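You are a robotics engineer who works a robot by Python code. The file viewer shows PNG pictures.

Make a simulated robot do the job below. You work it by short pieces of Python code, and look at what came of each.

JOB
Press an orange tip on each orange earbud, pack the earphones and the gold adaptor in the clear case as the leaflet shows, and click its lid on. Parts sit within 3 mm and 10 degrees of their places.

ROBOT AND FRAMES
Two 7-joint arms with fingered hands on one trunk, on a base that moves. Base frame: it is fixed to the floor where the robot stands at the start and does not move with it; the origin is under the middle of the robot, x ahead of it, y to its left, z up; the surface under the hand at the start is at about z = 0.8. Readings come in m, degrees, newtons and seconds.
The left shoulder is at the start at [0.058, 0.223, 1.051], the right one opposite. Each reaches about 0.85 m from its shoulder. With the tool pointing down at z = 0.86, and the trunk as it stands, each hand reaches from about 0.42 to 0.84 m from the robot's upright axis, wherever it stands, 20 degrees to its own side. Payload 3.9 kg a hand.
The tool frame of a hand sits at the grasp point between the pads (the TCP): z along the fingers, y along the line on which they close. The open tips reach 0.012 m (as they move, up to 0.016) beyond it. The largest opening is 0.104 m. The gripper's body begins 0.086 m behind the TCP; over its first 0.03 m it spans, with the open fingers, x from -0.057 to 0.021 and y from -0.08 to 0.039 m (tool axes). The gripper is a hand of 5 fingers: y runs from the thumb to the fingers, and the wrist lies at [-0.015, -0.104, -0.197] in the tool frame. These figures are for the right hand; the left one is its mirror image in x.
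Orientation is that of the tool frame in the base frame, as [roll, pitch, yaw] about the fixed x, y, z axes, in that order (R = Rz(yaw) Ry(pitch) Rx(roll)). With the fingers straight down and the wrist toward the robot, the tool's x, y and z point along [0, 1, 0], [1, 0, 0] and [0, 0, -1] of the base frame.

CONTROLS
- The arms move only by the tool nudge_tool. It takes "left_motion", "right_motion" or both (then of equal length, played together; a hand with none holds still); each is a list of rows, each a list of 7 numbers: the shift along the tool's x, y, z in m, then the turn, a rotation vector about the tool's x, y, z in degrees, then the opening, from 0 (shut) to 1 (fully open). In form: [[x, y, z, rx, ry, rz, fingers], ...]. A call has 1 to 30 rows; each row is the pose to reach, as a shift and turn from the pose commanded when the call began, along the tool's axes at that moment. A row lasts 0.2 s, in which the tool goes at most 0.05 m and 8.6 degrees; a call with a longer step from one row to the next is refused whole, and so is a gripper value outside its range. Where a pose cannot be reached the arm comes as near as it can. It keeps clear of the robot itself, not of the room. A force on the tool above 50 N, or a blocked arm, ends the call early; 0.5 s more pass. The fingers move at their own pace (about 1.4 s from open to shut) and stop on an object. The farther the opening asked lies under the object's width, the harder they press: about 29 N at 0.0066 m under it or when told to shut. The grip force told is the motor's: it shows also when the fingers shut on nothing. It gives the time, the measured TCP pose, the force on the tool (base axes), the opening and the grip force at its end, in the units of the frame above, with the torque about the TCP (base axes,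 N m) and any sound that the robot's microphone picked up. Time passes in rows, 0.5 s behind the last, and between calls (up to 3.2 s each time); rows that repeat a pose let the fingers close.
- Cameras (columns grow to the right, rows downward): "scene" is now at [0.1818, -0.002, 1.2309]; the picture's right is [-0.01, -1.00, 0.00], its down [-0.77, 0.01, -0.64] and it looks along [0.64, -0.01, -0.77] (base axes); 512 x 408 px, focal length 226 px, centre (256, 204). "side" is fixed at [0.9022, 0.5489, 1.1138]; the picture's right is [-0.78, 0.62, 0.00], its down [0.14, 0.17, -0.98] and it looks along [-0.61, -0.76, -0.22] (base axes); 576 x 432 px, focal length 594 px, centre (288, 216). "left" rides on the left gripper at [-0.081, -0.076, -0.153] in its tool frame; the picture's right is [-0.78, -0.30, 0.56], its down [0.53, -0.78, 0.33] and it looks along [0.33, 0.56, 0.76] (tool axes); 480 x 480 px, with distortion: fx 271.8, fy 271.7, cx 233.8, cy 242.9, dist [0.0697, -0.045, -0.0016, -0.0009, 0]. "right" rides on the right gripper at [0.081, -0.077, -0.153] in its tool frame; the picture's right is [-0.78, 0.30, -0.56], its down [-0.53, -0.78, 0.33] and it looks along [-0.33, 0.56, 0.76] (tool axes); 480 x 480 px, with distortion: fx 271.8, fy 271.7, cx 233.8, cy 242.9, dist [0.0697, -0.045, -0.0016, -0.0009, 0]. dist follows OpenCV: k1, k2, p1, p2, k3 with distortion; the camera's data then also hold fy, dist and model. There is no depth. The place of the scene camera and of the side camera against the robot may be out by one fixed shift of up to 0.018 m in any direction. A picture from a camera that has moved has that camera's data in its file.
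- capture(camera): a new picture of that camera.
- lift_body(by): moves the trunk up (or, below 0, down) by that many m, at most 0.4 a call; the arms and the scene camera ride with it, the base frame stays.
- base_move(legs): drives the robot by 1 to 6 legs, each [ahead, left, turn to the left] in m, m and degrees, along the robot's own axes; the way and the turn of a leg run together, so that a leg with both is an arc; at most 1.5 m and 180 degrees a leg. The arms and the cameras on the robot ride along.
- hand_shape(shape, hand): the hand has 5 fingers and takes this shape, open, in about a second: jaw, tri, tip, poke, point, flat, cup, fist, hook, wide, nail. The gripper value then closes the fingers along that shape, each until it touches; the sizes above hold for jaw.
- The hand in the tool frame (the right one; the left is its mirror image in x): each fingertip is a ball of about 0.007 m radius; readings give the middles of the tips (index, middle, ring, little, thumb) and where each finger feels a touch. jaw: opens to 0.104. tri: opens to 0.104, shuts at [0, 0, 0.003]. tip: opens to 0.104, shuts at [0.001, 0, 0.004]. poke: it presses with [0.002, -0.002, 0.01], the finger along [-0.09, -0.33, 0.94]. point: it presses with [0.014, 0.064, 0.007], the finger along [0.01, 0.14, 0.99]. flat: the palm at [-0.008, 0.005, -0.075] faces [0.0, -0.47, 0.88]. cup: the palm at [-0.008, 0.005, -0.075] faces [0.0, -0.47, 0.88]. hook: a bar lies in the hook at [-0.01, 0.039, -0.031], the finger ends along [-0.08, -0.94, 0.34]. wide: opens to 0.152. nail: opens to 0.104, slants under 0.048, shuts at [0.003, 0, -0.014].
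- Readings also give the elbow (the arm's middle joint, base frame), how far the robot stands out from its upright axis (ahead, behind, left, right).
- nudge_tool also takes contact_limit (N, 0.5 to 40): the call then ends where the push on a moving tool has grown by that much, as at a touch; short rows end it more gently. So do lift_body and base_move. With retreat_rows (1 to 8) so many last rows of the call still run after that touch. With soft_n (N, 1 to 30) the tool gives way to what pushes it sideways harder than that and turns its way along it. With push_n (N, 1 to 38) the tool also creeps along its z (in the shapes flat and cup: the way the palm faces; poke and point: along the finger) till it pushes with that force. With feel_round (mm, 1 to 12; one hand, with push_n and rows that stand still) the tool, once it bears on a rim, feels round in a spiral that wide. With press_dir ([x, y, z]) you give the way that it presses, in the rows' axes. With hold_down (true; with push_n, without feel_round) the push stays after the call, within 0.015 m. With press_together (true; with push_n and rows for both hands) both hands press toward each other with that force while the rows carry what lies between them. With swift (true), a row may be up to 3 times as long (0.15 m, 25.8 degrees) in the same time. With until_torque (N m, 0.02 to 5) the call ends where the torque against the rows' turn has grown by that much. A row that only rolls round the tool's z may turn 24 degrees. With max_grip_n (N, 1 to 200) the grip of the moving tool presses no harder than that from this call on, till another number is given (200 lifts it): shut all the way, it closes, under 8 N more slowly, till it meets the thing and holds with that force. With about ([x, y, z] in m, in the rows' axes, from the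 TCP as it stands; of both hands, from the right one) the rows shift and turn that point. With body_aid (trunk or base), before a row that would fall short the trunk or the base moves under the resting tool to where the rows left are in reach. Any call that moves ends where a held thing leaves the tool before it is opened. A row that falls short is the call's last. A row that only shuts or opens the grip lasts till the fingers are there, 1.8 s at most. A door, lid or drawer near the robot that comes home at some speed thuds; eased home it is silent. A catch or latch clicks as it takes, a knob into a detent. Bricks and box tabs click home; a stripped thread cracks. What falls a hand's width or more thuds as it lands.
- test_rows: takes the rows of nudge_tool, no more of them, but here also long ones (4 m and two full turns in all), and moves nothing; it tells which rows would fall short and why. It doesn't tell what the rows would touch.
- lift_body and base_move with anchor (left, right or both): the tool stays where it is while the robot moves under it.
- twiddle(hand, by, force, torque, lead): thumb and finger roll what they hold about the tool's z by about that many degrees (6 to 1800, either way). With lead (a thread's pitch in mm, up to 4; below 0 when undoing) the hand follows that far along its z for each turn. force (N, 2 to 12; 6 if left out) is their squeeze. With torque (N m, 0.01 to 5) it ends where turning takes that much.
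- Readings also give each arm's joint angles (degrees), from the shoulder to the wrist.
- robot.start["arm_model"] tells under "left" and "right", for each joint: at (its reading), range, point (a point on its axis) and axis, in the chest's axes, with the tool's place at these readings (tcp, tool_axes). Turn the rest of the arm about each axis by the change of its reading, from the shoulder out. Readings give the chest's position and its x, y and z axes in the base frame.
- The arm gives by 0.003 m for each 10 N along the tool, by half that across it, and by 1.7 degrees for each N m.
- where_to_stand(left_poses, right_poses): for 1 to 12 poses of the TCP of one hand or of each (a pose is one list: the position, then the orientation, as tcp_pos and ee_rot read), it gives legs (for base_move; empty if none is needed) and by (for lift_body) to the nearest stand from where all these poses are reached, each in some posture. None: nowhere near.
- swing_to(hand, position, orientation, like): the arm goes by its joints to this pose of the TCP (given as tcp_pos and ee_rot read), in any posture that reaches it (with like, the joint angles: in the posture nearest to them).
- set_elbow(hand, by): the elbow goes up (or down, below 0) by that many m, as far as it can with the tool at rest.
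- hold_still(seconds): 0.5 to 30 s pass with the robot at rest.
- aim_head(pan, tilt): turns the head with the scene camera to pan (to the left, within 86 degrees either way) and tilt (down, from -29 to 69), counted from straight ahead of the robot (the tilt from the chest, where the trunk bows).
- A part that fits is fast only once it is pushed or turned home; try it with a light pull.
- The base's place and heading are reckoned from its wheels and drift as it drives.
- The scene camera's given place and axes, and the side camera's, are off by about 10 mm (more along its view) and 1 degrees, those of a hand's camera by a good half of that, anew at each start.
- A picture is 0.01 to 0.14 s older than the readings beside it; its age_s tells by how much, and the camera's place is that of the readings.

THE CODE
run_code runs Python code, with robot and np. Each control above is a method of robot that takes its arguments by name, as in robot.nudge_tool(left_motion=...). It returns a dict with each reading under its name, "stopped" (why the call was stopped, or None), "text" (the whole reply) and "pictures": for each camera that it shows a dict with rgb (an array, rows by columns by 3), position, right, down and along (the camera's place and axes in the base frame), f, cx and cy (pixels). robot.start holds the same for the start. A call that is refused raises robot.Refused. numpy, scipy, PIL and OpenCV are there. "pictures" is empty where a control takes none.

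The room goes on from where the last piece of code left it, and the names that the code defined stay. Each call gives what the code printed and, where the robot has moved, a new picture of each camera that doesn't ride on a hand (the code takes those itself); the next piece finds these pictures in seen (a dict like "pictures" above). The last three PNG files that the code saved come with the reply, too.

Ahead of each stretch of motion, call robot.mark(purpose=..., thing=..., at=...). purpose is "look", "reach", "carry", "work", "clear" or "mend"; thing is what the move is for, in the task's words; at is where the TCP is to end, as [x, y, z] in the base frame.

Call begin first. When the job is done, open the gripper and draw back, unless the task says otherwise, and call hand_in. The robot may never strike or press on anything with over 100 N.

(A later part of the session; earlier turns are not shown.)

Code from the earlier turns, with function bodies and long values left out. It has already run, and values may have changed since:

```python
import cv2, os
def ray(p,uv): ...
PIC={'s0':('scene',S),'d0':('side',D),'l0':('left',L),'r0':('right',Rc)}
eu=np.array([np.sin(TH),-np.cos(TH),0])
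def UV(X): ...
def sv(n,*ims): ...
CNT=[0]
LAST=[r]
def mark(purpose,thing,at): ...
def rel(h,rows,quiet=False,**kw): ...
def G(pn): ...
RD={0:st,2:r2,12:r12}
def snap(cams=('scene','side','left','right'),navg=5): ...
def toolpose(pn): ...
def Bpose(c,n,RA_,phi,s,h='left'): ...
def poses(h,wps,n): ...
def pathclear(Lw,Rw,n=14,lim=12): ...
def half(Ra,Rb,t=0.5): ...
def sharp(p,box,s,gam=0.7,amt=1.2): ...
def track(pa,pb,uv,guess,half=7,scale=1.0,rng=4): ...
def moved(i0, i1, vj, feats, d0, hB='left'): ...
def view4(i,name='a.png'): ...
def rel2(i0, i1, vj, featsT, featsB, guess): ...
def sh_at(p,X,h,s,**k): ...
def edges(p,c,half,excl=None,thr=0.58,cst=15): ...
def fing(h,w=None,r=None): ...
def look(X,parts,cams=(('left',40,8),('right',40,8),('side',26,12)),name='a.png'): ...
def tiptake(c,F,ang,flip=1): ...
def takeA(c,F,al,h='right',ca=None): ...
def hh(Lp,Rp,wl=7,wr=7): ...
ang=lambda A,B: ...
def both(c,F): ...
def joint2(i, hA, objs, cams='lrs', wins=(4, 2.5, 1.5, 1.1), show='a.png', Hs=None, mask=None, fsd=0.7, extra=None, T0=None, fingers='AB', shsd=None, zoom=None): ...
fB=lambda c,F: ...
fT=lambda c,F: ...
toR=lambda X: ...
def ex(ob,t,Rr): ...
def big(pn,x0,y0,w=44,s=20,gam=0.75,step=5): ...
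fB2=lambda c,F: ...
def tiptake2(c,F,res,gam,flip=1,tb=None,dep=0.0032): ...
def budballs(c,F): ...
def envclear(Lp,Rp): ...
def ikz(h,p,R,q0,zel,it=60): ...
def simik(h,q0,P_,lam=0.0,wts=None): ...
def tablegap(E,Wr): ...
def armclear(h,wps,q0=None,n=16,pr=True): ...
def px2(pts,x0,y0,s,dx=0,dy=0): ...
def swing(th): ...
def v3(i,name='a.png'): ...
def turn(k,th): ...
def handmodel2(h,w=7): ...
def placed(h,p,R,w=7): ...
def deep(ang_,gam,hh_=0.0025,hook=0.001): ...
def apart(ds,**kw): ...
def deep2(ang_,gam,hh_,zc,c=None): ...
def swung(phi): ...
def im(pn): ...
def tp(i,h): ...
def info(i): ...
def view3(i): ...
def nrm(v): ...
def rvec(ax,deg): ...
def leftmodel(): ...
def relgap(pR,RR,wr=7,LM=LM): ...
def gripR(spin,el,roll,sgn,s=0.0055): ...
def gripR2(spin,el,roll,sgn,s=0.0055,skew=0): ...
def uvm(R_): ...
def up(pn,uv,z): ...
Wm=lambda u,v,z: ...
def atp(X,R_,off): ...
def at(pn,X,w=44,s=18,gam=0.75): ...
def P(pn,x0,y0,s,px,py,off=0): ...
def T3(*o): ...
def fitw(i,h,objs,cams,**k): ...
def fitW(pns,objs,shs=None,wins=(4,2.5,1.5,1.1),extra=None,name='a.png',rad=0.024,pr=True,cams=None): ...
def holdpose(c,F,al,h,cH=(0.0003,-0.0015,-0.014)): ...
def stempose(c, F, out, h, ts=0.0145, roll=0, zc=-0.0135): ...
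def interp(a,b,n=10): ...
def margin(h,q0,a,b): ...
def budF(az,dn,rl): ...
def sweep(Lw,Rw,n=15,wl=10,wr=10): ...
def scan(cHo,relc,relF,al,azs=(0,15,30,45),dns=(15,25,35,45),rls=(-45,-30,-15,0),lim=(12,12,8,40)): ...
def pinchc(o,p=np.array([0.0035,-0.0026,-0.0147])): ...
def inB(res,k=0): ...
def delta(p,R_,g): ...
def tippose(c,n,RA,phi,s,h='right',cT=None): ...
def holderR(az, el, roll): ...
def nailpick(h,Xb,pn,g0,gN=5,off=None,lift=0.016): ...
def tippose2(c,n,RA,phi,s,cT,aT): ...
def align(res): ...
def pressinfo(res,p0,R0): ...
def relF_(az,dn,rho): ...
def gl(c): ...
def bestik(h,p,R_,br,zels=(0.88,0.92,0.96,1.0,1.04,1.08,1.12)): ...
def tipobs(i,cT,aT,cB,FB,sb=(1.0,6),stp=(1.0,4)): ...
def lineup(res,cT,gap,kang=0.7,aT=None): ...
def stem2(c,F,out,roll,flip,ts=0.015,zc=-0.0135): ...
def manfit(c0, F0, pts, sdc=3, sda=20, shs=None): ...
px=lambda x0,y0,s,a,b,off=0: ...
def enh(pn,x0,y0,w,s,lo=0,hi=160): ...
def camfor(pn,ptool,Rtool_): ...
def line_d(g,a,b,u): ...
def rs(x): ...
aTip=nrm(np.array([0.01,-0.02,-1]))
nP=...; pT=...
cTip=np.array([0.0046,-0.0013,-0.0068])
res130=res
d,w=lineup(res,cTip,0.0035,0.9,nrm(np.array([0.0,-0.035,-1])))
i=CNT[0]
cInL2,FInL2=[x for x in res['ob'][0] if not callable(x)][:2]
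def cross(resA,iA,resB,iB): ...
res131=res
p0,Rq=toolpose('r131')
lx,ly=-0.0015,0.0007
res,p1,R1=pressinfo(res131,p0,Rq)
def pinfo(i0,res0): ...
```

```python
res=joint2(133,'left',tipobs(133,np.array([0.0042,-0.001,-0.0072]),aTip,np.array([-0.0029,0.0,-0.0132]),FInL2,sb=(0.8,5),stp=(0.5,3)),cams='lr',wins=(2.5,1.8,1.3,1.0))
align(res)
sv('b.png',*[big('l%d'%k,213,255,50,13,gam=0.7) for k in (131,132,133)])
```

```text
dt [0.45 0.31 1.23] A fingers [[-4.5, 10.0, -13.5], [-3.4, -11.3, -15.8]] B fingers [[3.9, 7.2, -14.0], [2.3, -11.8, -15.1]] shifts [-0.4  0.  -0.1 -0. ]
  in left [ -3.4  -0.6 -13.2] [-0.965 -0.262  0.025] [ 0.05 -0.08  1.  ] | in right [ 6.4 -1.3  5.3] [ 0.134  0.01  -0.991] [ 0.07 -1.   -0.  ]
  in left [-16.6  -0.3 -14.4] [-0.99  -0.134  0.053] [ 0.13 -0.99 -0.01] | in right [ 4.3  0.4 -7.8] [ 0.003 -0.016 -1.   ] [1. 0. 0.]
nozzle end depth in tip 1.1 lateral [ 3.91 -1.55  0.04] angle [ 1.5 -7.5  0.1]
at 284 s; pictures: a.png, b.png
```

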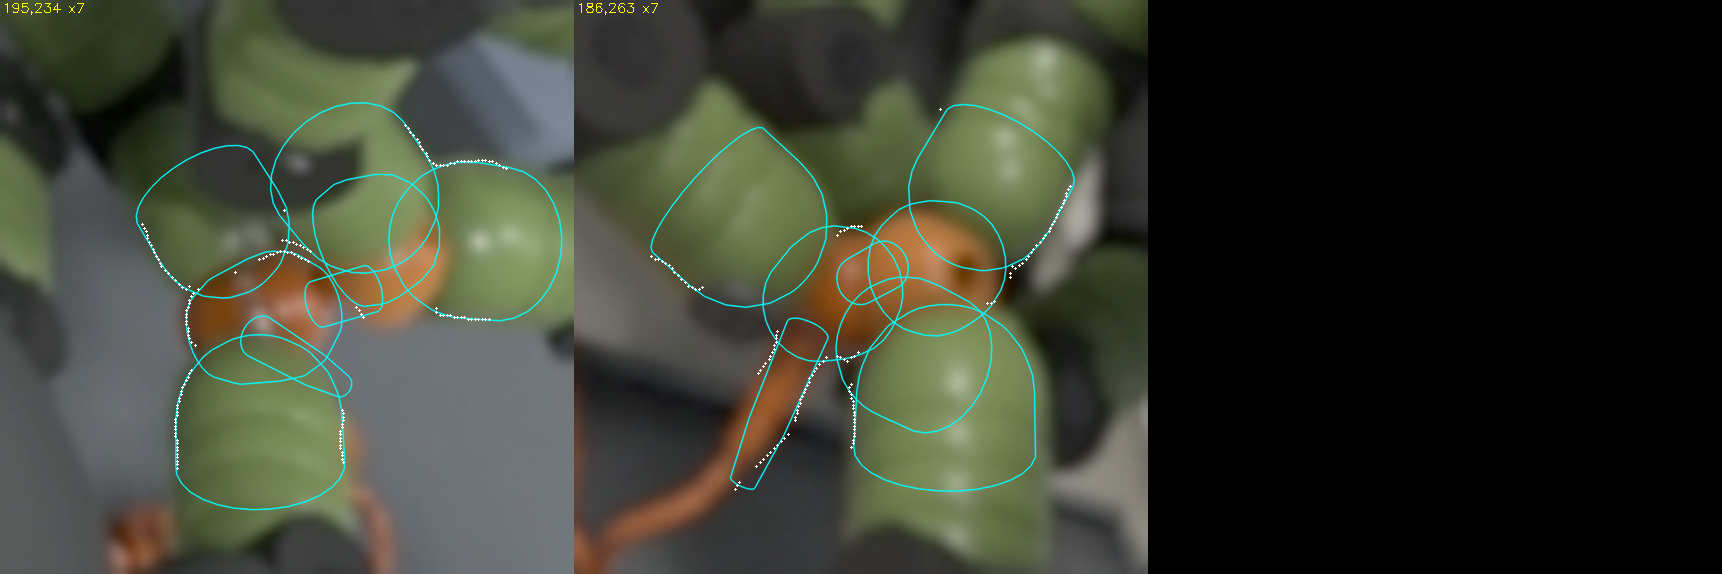

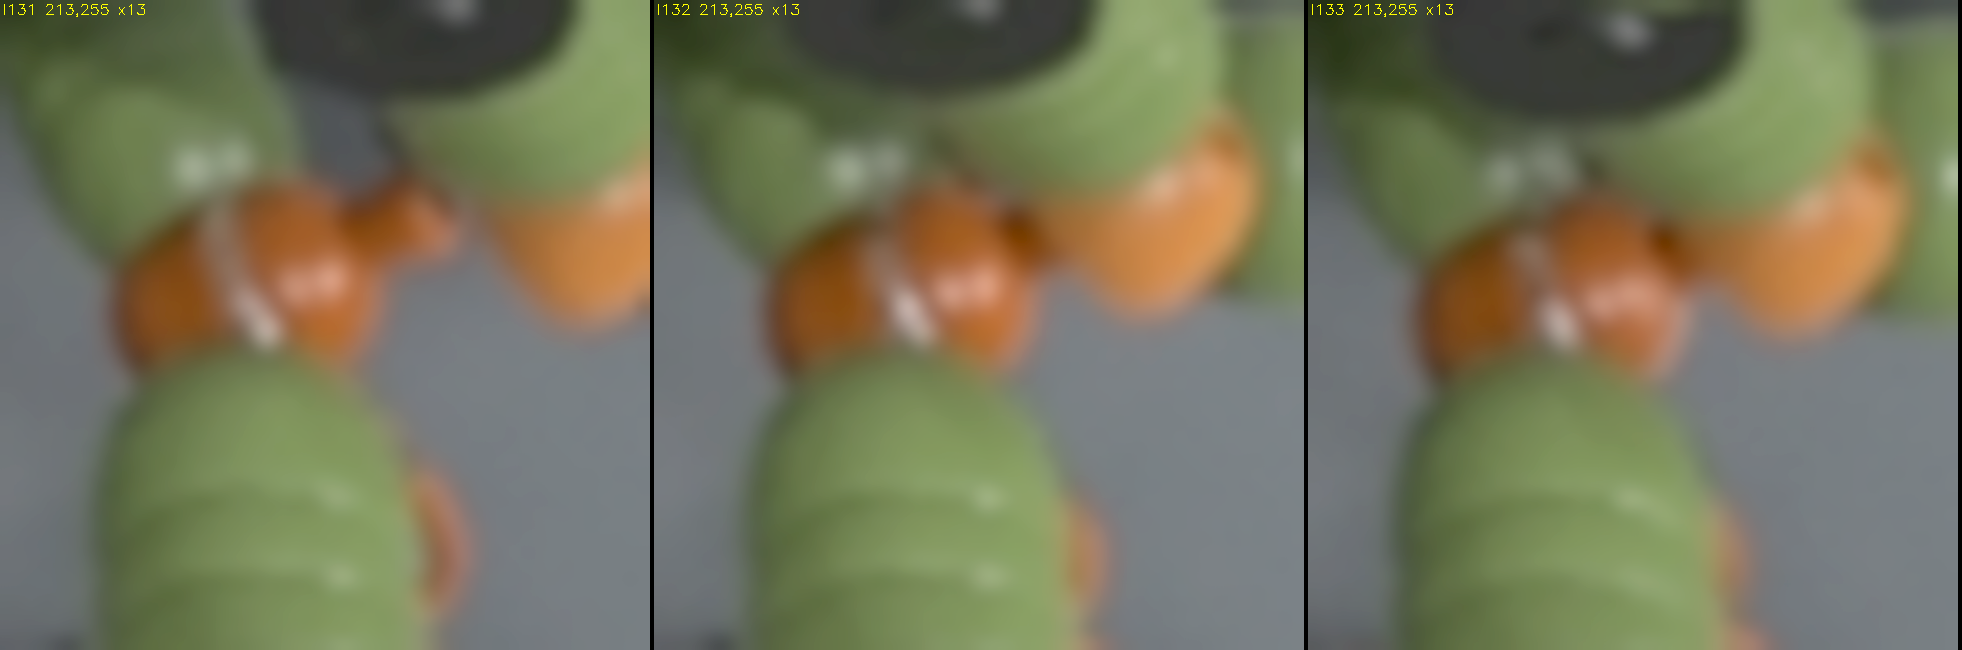

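```python
r=rel('right',[[-0.0011,-0.0002,0,0,0,0,0]]*6,max_grip_n=12,push_n=6)
pinfo(133,res)
```

```text
stopped: None | clock 285.5 | {'left_mean force': [0.99, 1.65, 0.01], 'left_touch': [[-0.003, 0.0062, -0.0137], None, None, None, [-0.003, -0.0057, -0.0152]], 'right_mean force': [-1.39, -1.7, 4.1], 'right_touch': [[0.0052, 0.003, -0.0105], None, None, None, [0.0024, -0.007, -0.013]], "right joints allow a turn about the tool's z of": [100.0, -20.0], 'stops so far': 1}
right uvz [-102.993   -6.099  873.   ] rot [148.6, 6.0, 139.3] F [-1.2, -0.9, 4.0] T [0.02, 0.03, 0.01] w 0.0056 gf 11.6 idx [0.0045, 0.008, -0.0138] th [0.0019, -0.0119, -0.0157] q [75.9, 37.7, -73.9, 113.6, 34.1, -38.7, 35.9]
snap 134
R went [-0.7  1.1  2.4] L went [-0.1 -0.   0.1] []
mean F on R [-0.4  -0.7  -2.79]
last F on R [ 0.07  0.11 -2.71] wL 0.0058 15.0 wR 0.0056 11.6
Ltips [-0.004, 0.0098, -0.0139] [-0.003, -0.0109, -0.0167]
at 286 s; pictures: scene, side, b.png
```

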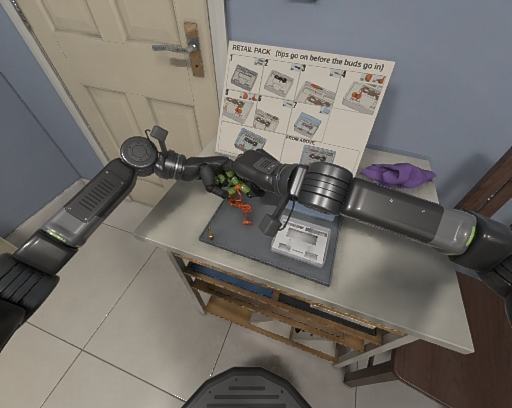

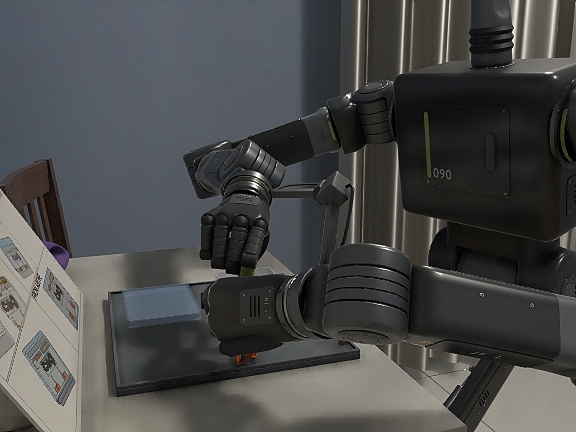

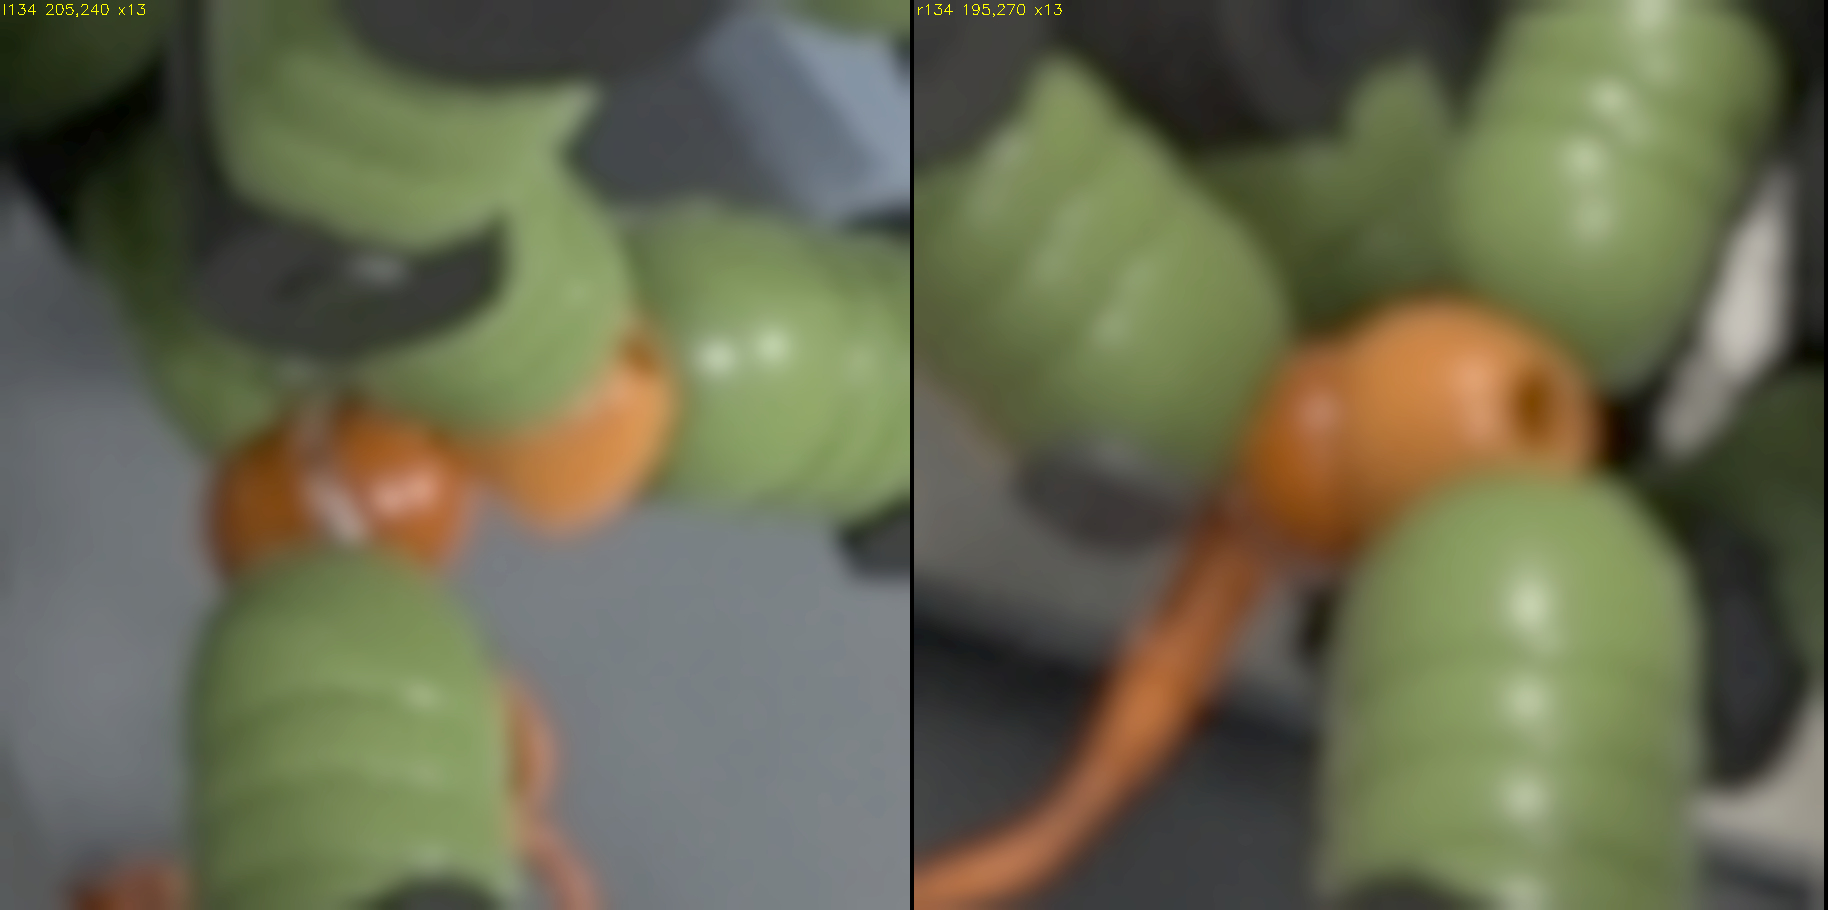

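```python
for k in (130,131,132,133,134):
    r_=RD[k]; print(k,r_['left_wrist_force'],r_['left_wrist_torque'],r_['right_wrist_force'],r_['right_wrist_torque'],UV(r_['left_tcp_pos'])*1000,r_['left_ee_rot'])
pL,RL=toolpose('l134')
M=placed('left',pL,RL)
for k,v in M.items():
    j=np.argmin(v[:,2]-v[:,3]); print(k,(UV(v[j,:3])*1000).round(),round((v[j,2]-v[j,3])*1000))
sv('a.png',big('d134',170,260,140,7,gam=0.6),big('s134',175,150,90,10,gam=0.7))
```

```text
130 [0.2, 0.1, -0.1] [0.02, -0.01, 0.04] [-0.5, 0.3, -0.8] [-0.01, 0.01, 0.0] [-92.207 -13.141 859.7  ] [180.0, 60.9, 53.4]
131 [0.2, 0.0, -0.5] [0.02, 0.01, -0.01] [0.2, 1.0, -0.3] [-0.02, 0.0, -0.02] [-92.301 -13.177 859.5  ] [180.0, 60.9, 53.4]
132 [0.1, 1.5, 0.0] [0.0, -0.01, 0.01] [0.1, -0.1, 1.1] [-0.01, 0.03, 0.0] [-93.561 -14.935 857.9  ] [180.0, 60.9, 53.4]
133 [-0.4, 1.6, -0.2] [-0.02, -0.01, 0.02] [0.8, -1.4, 2.2] [0.03, 0.06, 0.05] [-94.662 -14.283 858.5  ] [-179.9, 61.1, 53.4]
134 [1.0, 0.7, -0.7] [-0.02, 0.03, -0.01] [-1.2, -0.9, 4.0] [0.02, 0.03, 0.01] [-94.733 -14.096 858.3  ] [-179.9, 61.1, 53.4]
index [-99.  12. 867.] 859
thumb [-116.  -41.  868.] 858
curl [-144.   33.  840.] 831
palm [-184.   34.  867.] 850
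cam [-262.  -71.  985.] 977
inail [-97.   0. 862.] 861
tnail [-104.  -21.  861.] 860
at 286 s; pictures: a.png
```

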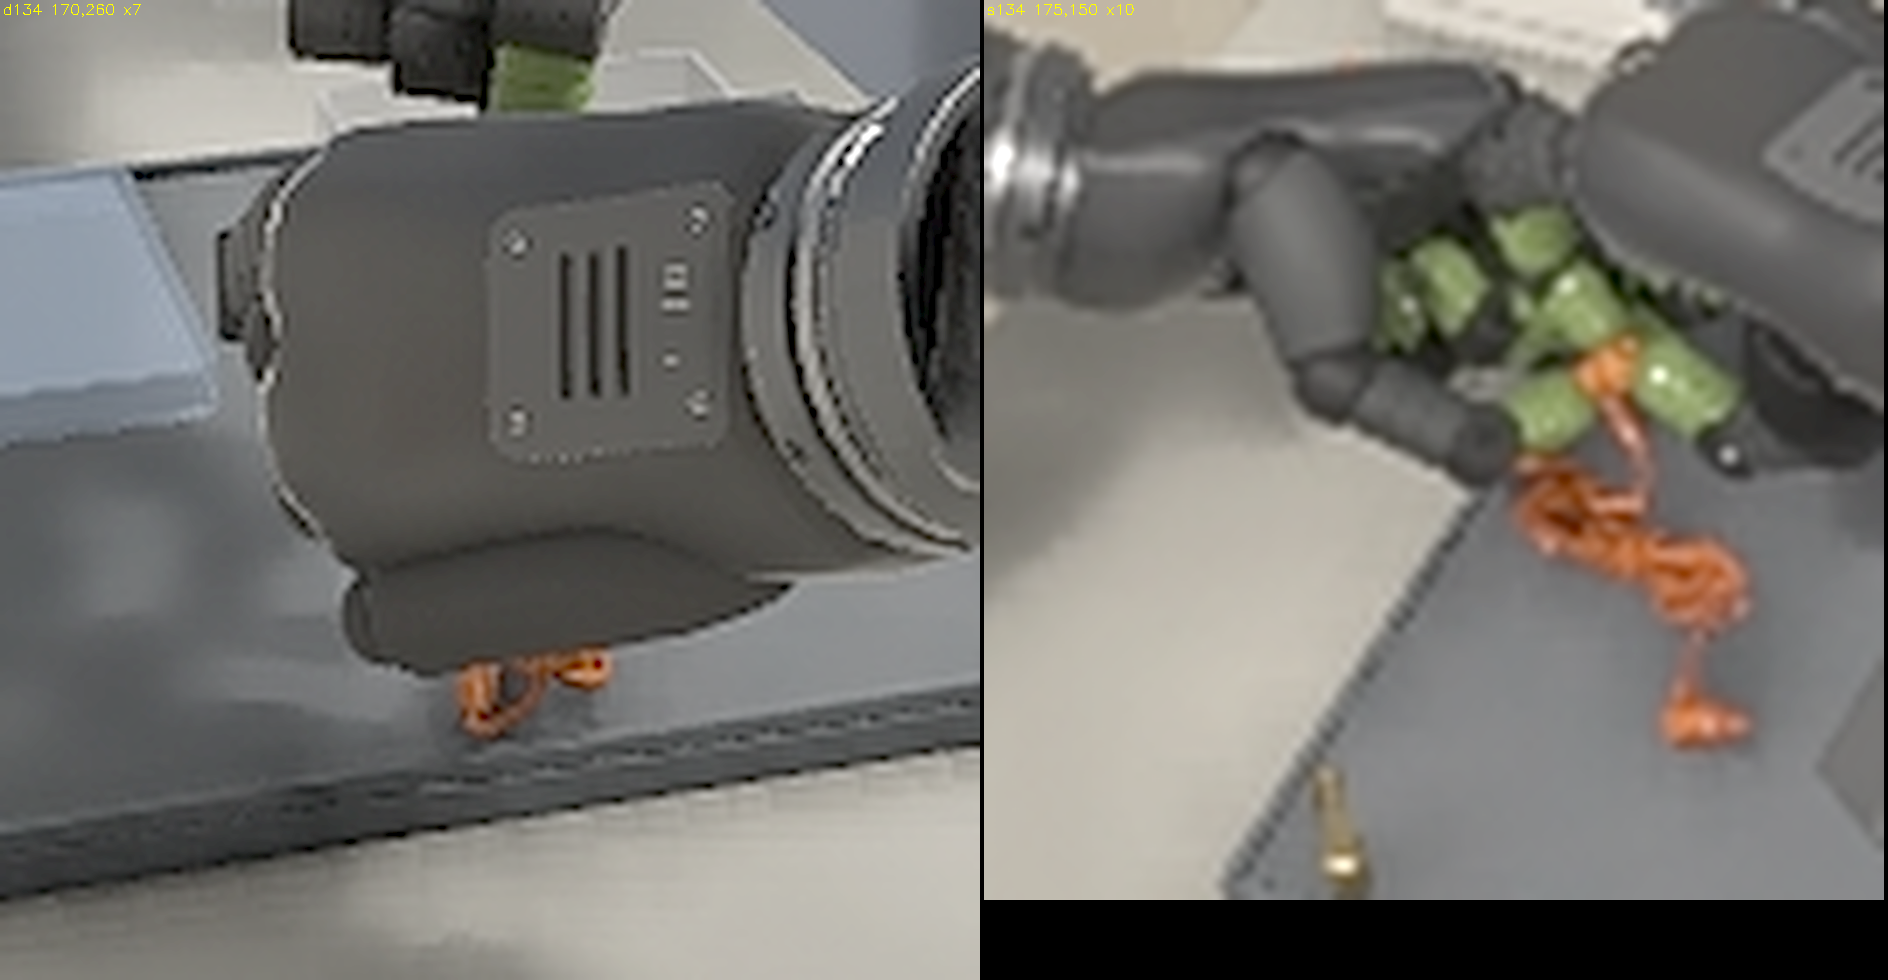

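```python
r_=RD[134]; print(r_['text'])
e=np.array(r_['left_elbow']); print(UV(e)*1000, UV(pL+RL@np.array([0.015,-0.104,-0.197]))*1000)
g=G('d134')
for u_ in (-140,-170,-200):
    v=ray(g,(231,356))[0]; t=(u_/1000-UV(g['position'])[0])/(v@eu); print(UV(g['position']+t*v)*1000)
sv('a.png',cv2.resize(PIC['s134'][1]['rgb'],None,fx=2,fy=2,interpolation=cv2.INTER_CUBIC),cv2.resize(PIC['d134'][1]['rgb'],None,fx=1.6,fy=1.6,interpolation=cv2.INTER_CUBIC))
sv('b.png',cv2.resize(PIC['l134'][1]['rgb'],None,fx=2,fy=2,interpolation=cv2.INTER_CUBIC),cv2.resize(PIC['r134'][1]['rgb'],None,fx=2,fy=2,interpolation=cv2.INTER_CUBIC))
```

```text
clock: 285.5
left_tcp_pos: [0.5323, 0.0156, 0.8583]
left_ee_rot: [-179.9, 61.1, 53.4]
left_wrist_force: [1.0, 0.7, -0.7]
left_mean force: [0.99, 1.65, 0.01]
left_wrist_torque: [-0.02, 0.03, -0.01]
left_grip_width: 0.0058
left_grasp_force: 15.0
left_shape: nail
left_fingertips: [[-0.004, 0.0098, -0.0139], [0.0092, -0.0032, -0.0587], [0.0251, -0.0043, -0.0659], [0.0371, -0.006, -0.07], [-0.003, -0.0109, -0.0167]]
left_touch: [[-0.003, 0.0062, -0.0137], -, -, -, [-0.003, -0.0057, -0.0152]]
left_joint angles: [60.1, 28.3, -43.7, 80.2, 106.3, -64.2, 11.9]
left_elbow: [0.2951, 0.367, 0.8775]
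right_tcp_pos: [0.5427, 0.0205, 0.873]
right_ee_rot: [148.6, 6.0, 139.3]
right_wrist_force: [-1.2, -0.9, 4.0]
right_mean force: [-1.39, -1.7, 4.1]
right_wrist_torque: [0.02, 0.03, 0.01]
right_grip_width: 0.0056
right_grasp_force: 11.6
right_shape: nail
right_fingertips: [[0.0045, 0.008, -0.0138], [-0.0081, -0.0031, -0.0588], [-0.0245, -0.004, -0.0656], [-0.0371, -0.0043, -0.0698], [0.0019, -0.0119, -0.0157]]
right_touch: [[0.0052, 0.003, -0.0105], -, -, -, [0.0024, -0.007, -0.013]]
right_joint angles: [75.9, 37.7, -73.9, 113.6, 34.1, -38.7, 35.9]
right_elbow: [0.3062, -0.408, 0.9506]
right joints allow a turn about the tool's z of: [100.0, -20.0]
trunk travel left (down, up): [-0.177, 0.214]
robot x, y, heading: [-0.0, 0.0014, -0.2]
stands out: [0.618, 0.422, 0.447, 0.478]
chest position: [0.0195, 0.0001, 1.0591]
chest axes: [[0.9862, 0.0, -0.1656], [0.0, 1.0, -0.0001], [0.1656, 0.0001, 0.9862]]
head pan, tilt: [-0.6, 40.6]
stops so far: 1
[-339.604 -360.194  877.5  ] [-294.865  -66.011  940.672]
[-140.      15.31   824.841]
[-170.      21.765  840.038]
[-200.      28.219  855.235]
at 286 s; pictures: a.png, b.png
```

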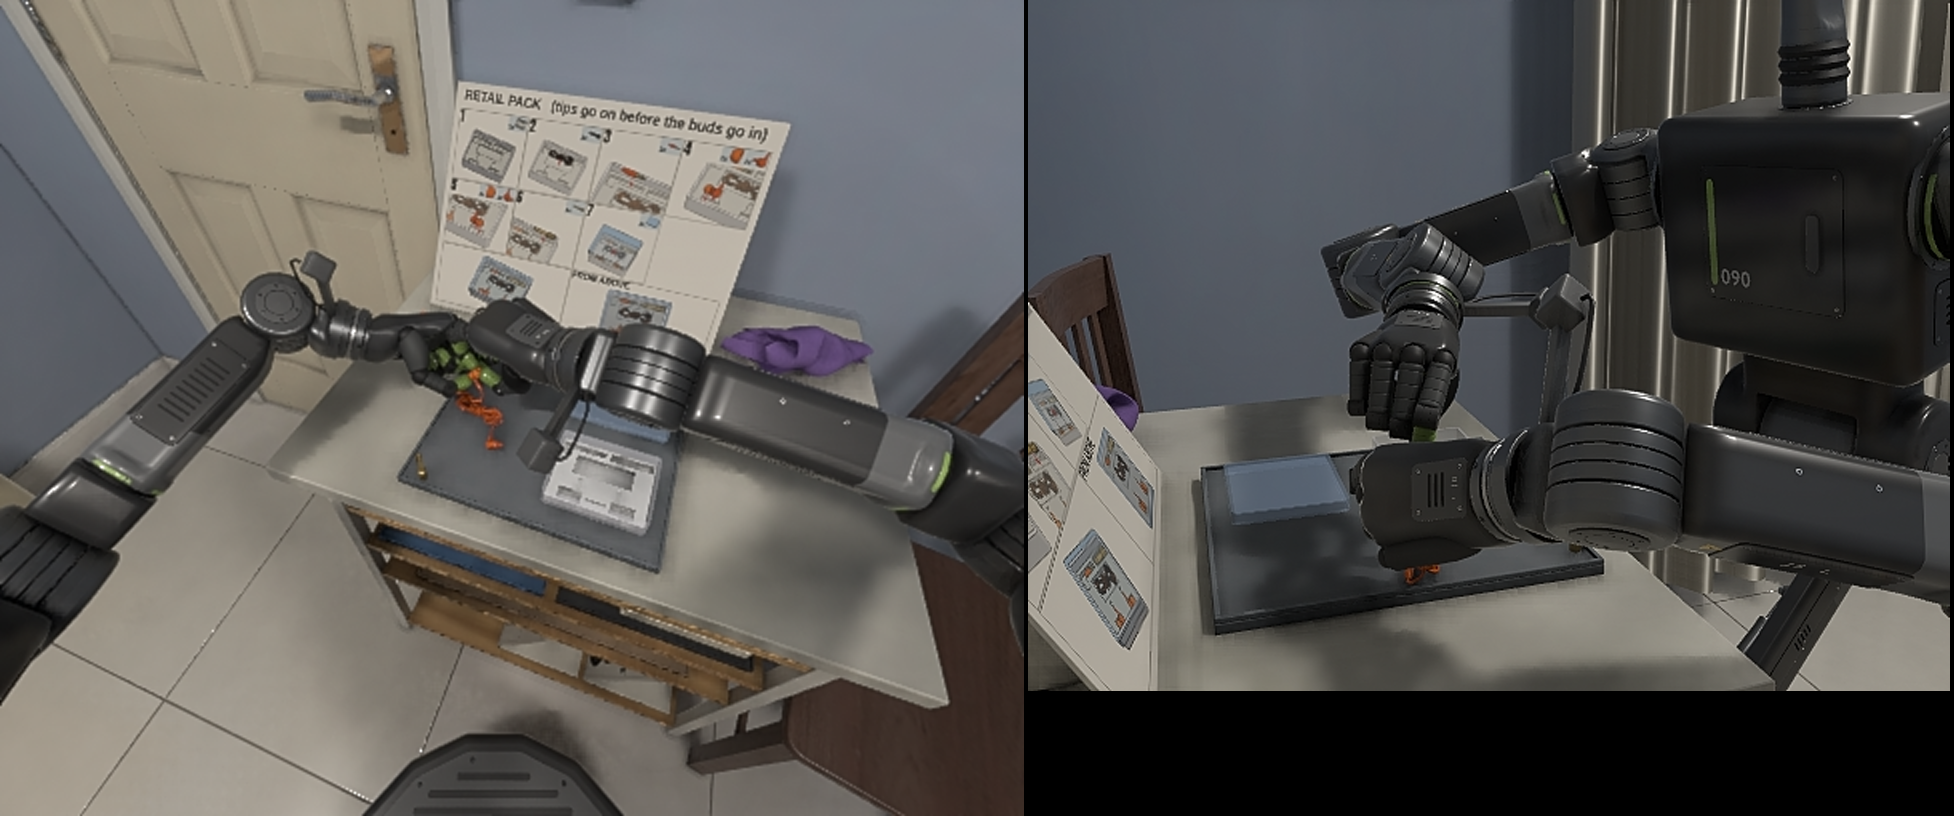

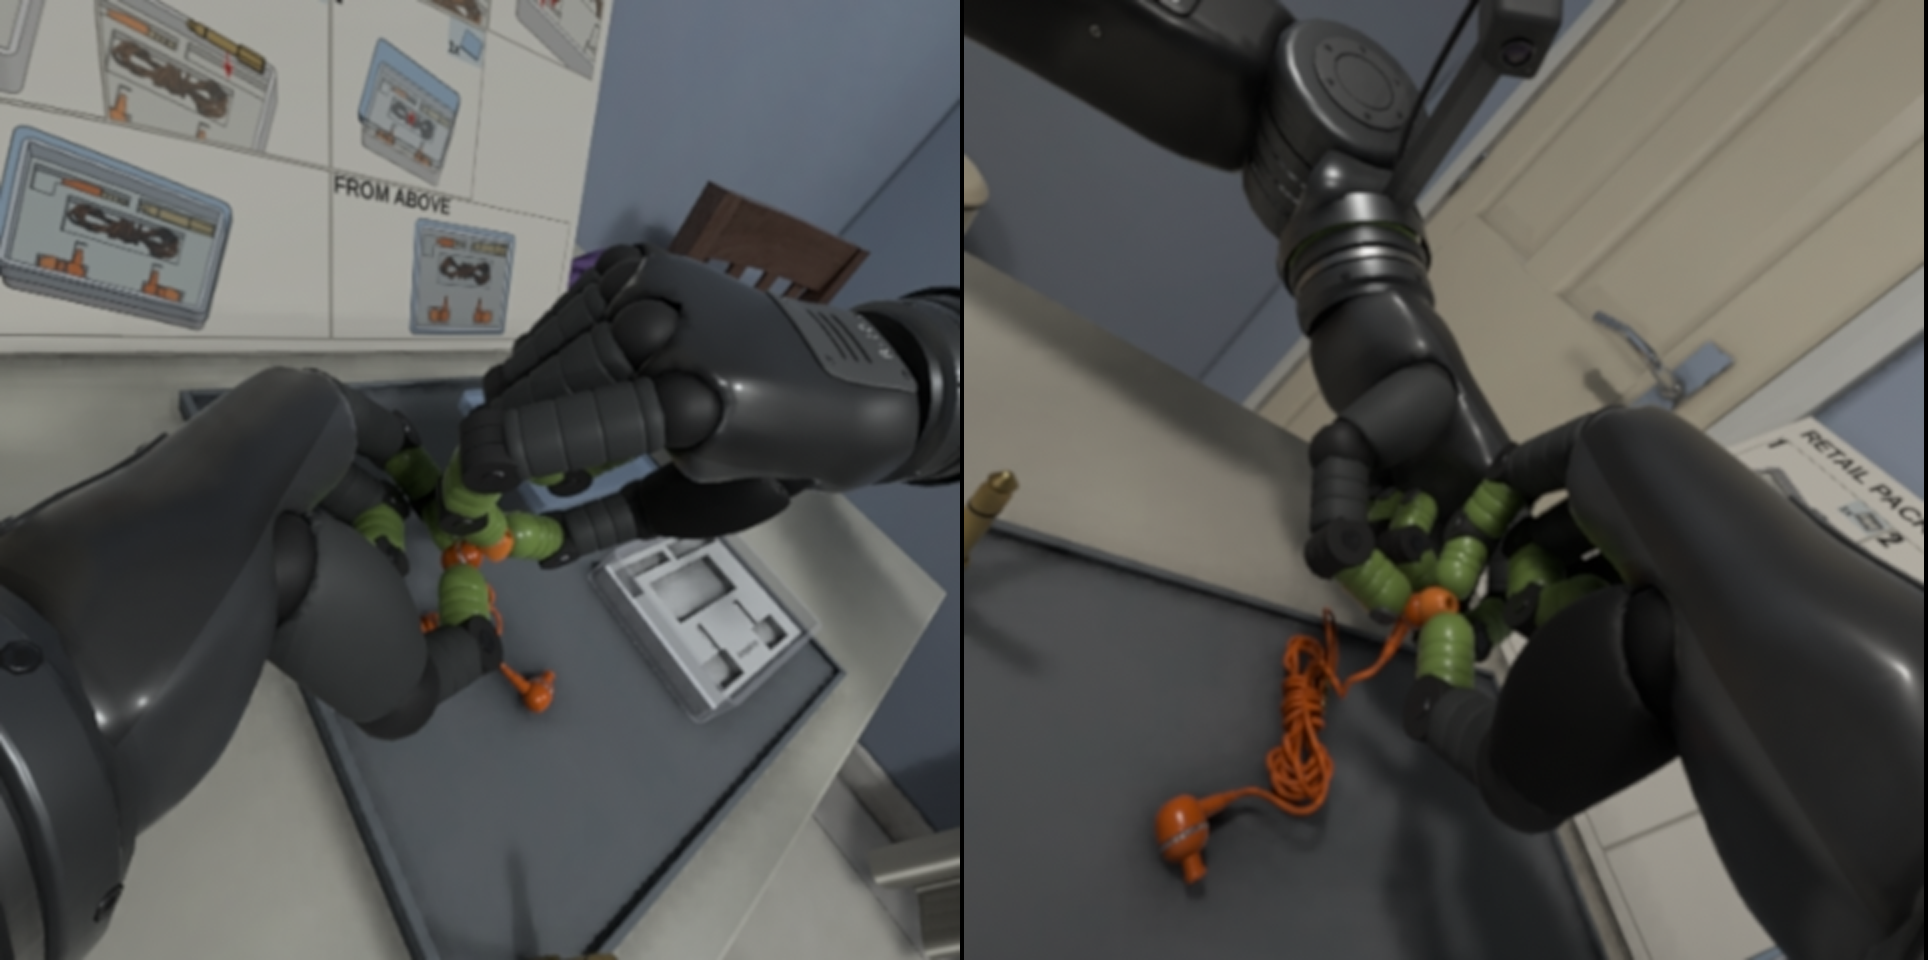

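```python
r=robot.hold_still(seconds=1.0); LAST[0]=r
print(r['left_mean force'],r['right_mean force'],r['left_wrist_torque'],r['right_wrist_torque'],UV(r['left_tcp_pos'])*1000,r['left_grip_width'],r['left_touch'])
for k in range(90,134):
    r_=RD.get(k)
    if r_ and np.linalg.norm(r_['right_wrist_force'])>2.5: print(k,r_.get('left_mean force',r_['left_wrist_force']),r_.get('right_mean force',r_['right_wrist_force']),r_['left_tcp_pos'][2],r_['left_grip_width'])
```

```text
[1.26, 1.56, 0.06] [-1.07, -1.33, 4.1] [-0.07, 0.03, -0.01] [0.03, 0.02, 0.01] [-94.604 -14.154 858.6  ] 0.0056 [[-0.0031, 0.0044, -0.0138], None, None, None, [-0.0025, -0.0058, -0.0144]]
96 [-0.12, 2.45, -1.47] [0.22, -2.45, 1.6] 0.863 0.0051
97 [2.83, 3.57, -5.22] [-2.67, -3.75, 5.13] 0.8618 0.0051
98 [3.47, 3.89, -6.91] [-3.48, -4.05, 6.86] 0.8607 0.0043
111 [1.8, 1.2, -2.68] [-1.97, -1.13, 2.88] 0.8638 0.0036
112 [3.47, 2.54, -5.88] [-3.24, -2.58, 6.12] 0.8611 0.0016
113 [-0.7, 2.5, -2.8] [-0.9, -2.0, 2.7] 0.8635 0.0023
133 [-0.46, 1.54, 0.12] [0.39, -1.34, 1.9] 0.8585 0.0065
at 287 s; pictures: scene, side
```

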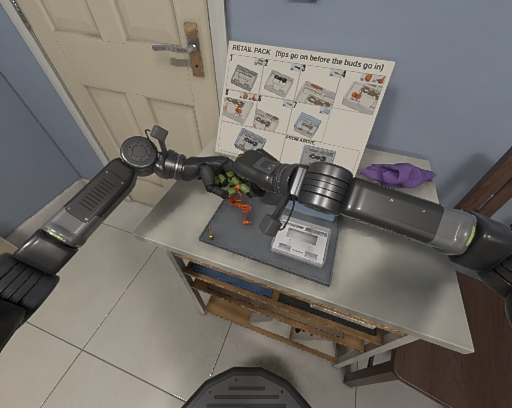

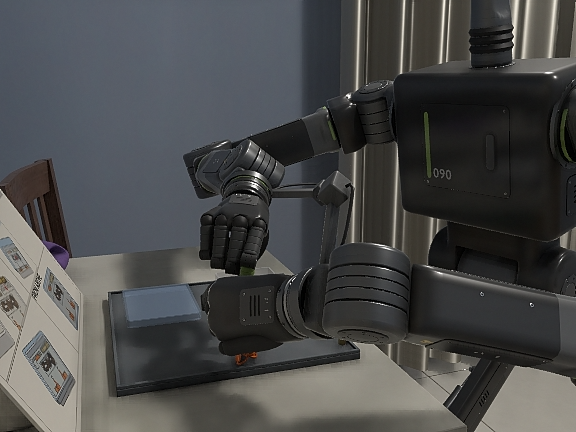

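```python
r=rel('right',[[0]*7]*6,max_grip_n=13,push_n=11)
pinfo(134,res)
```

```text
stopped: None | clock 287.9 | {'left_mean force': [0.93, 3.39, 0.16], 'left_touch': [[-0.0028, 0.0048, -0.0135], None, None, None, [-0.0032, -0.0069, -0.0136]], 'right_mean force': [-1.15, -3.13, 5.51], 'right_touch': [[0.0062, 0.0026, -0.0124], None, None, None, [0.0046, -0.0063, -0.0137]], "right joints allow a turn about the tool's z of": [100.0, -20.0], 'heard': 'snap', 'stops so far': 1}
right uvz [-105.681   -2.946  867.   ] rot [148.6, 6.0, 139.4] F [-1.1, -3.7, 6.2] T [0.04, 0.08, 0.05] w 0.0055 gf 13.0 idx [0.0048, 0.0064, -0.0154] th [0.0031, -0.0104, -0.0168] q [75.3, 37.1, -74.0, 112.7, 33.6, -38.1, 35.6]
snap 135
R went [-0.9  0.2  7. ] L went [-0.3  0.5  1.8] ['heard: snap']
mean F on R [-1.61 -1.38 -3.79]
last F on R [-2.02 -1.43 -4.5 ] wL 0.0053 15.4 wR 0.0055 13.0
Ltips [-0.0043, 0.0086, -0.015] [-0.0021, -0.0112, -0.015]
at 288 s; pictures: scene, side, b.png
```

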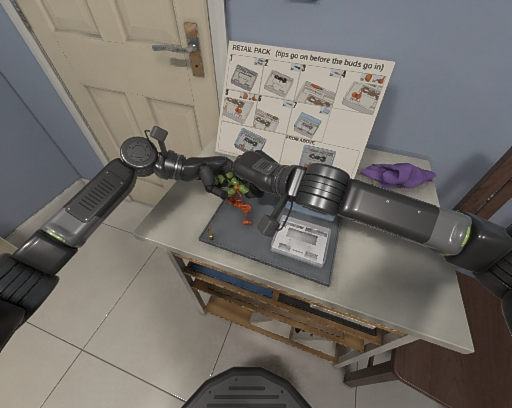

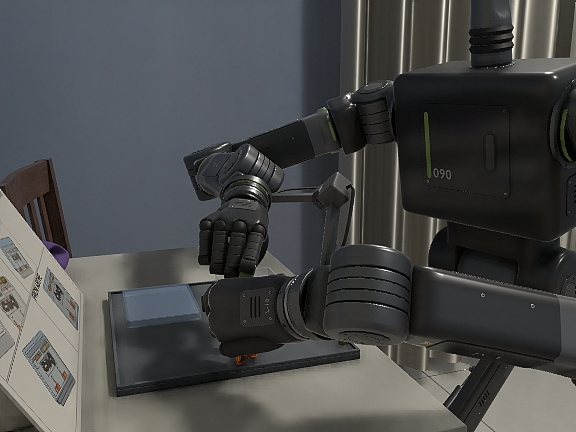

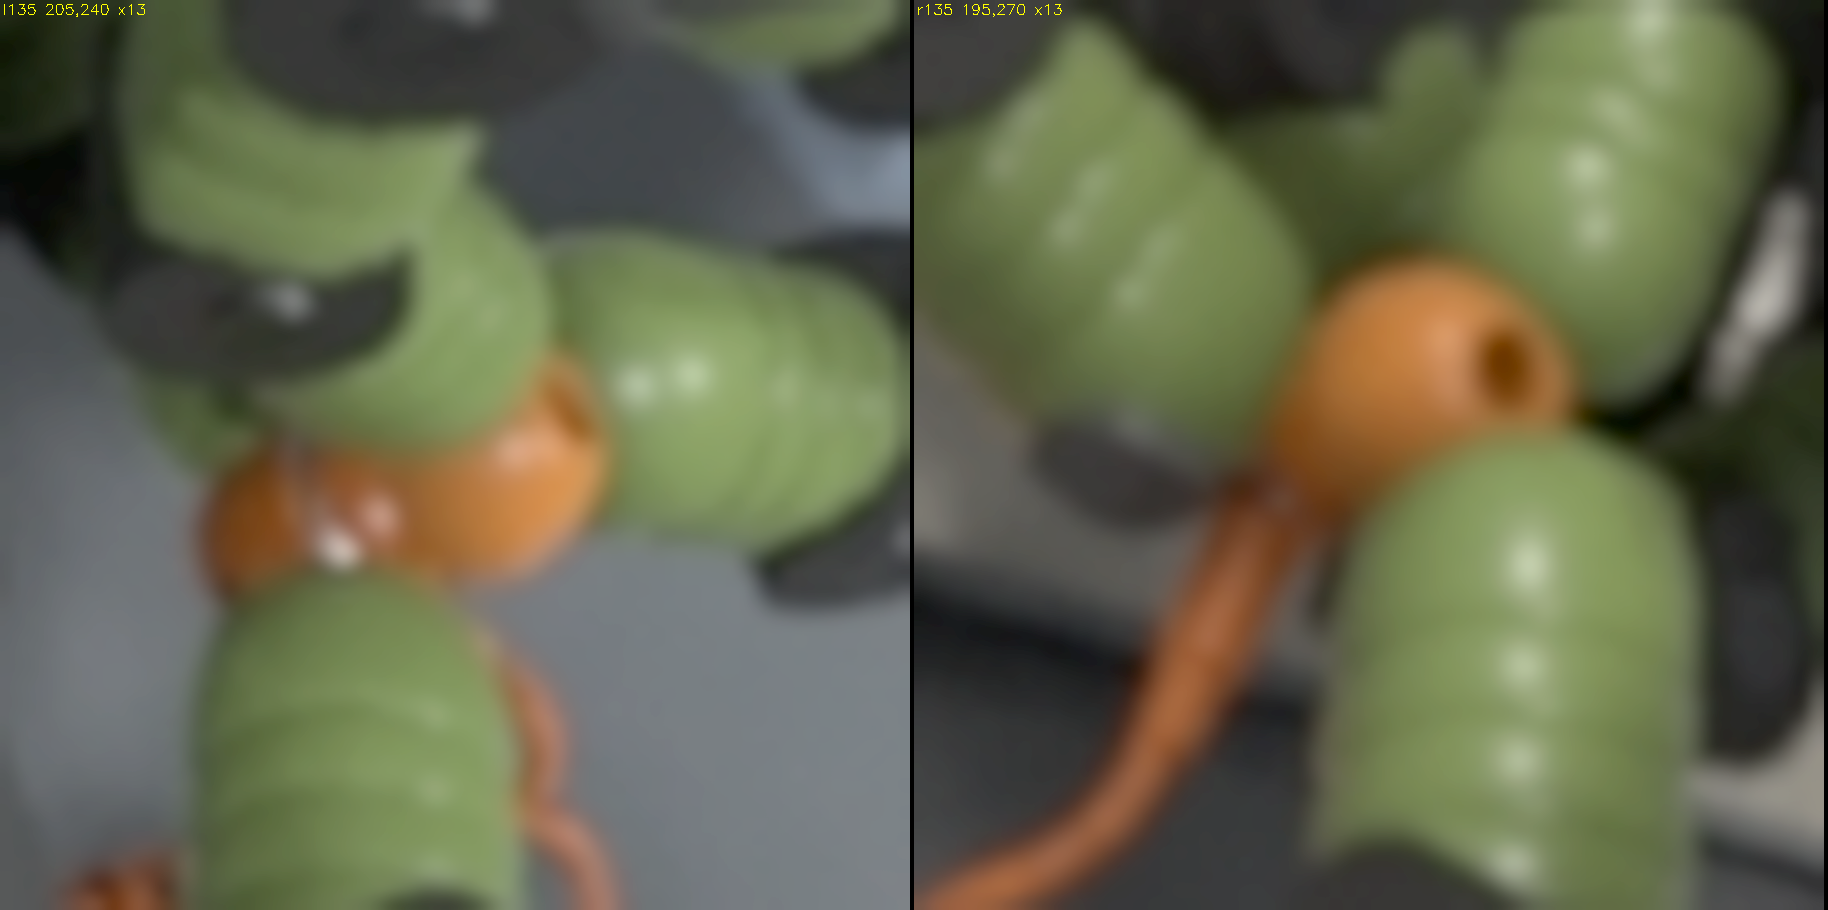

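```python
pR,RR=toolpose('r135'); print(RR.T@np.array(RD[135]['right_wrist_force']))
r=rel('right',[[-0.0008,0,-0.002,0,0,0,0]]+[[-0.0012,-0.0002,-0.003,0,0,0,0]]*7,max_grip_n=9,push_n=1)
pinfo(135,res); info(CNT[0])
```

```text
[-2.23   0.114 -6.954]
stopped: None | clock 289.7 | {'left_mean force': [-0.19, 1.36, -0.05], 'left_touch': [[-0.0044, 0.0049, -0.015], None, None, None, [-0.0042, -0.0055, -0.014]], 'right_mean force': [0.17, -1.18, 2.55], 'right_touch': [[0.0052, 0.0033, -0.0105], None, None, None, [0.0042, -0.0055, -0.0141]], "right joints allow a turn about the tool's z of": [100.0, -20.0], 'stops so far': 1}
right uvz [-102.38    -3.195  870.4  ] rot [148.7, 6.0, 139.4] F [0.7, -1.0, 2.1] T [0.02, 0.01, 0.03] w 0.0053 gf 8.1 idx [0.0034, 0.0074, -0.0141] th [0.0041, -0.0111, -0.0149] q [75.8, 37.6, -73.9, 113.2, 34.2, -38.4, 35.5]
snap 136
R went [-1.9 -0.9 -4.1] L went [-0.1 -0.5 -1.5] []
mean F on R [-1.1  -0.1  -1.46]
last F on R [-1.55  0.04 -0.96] wL 0.0066 14.9 wR 0.0053 8.1
Ltips [-0.0043, 0.0086, -0.015] [-0.0043, -0.0114, -0.0143]
136 w 0.0066 0.0053 gf 14.9 8.1
   Rtouch [0.0052, 0.0033, -0.0105] [0.0042, -0.0055, -0.0141] Rtips [0.0034, 0.0074, -0.0141] [0.0041, -0.0111, -0.0149]
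   Ltouch [-0.0044, 0.0049, -0.015] [-0.0042, -0.0055, -0.014] Ltips [-0.0043, 0.0086, -0.015] [-0.0043, -0.0114, -0.0143]
   pinch->bud in L [-12.575   2.497   1.021] 12.9
   F on L in L [ 0.271 -1.675 -0.707] F on R in R [-1.395  0.761 -1.837] TL [-0.04, -0.04, -0.01] TR [0.02, 0.01, 0.03]
at 290 s; pictures: scene, side, b.png
```

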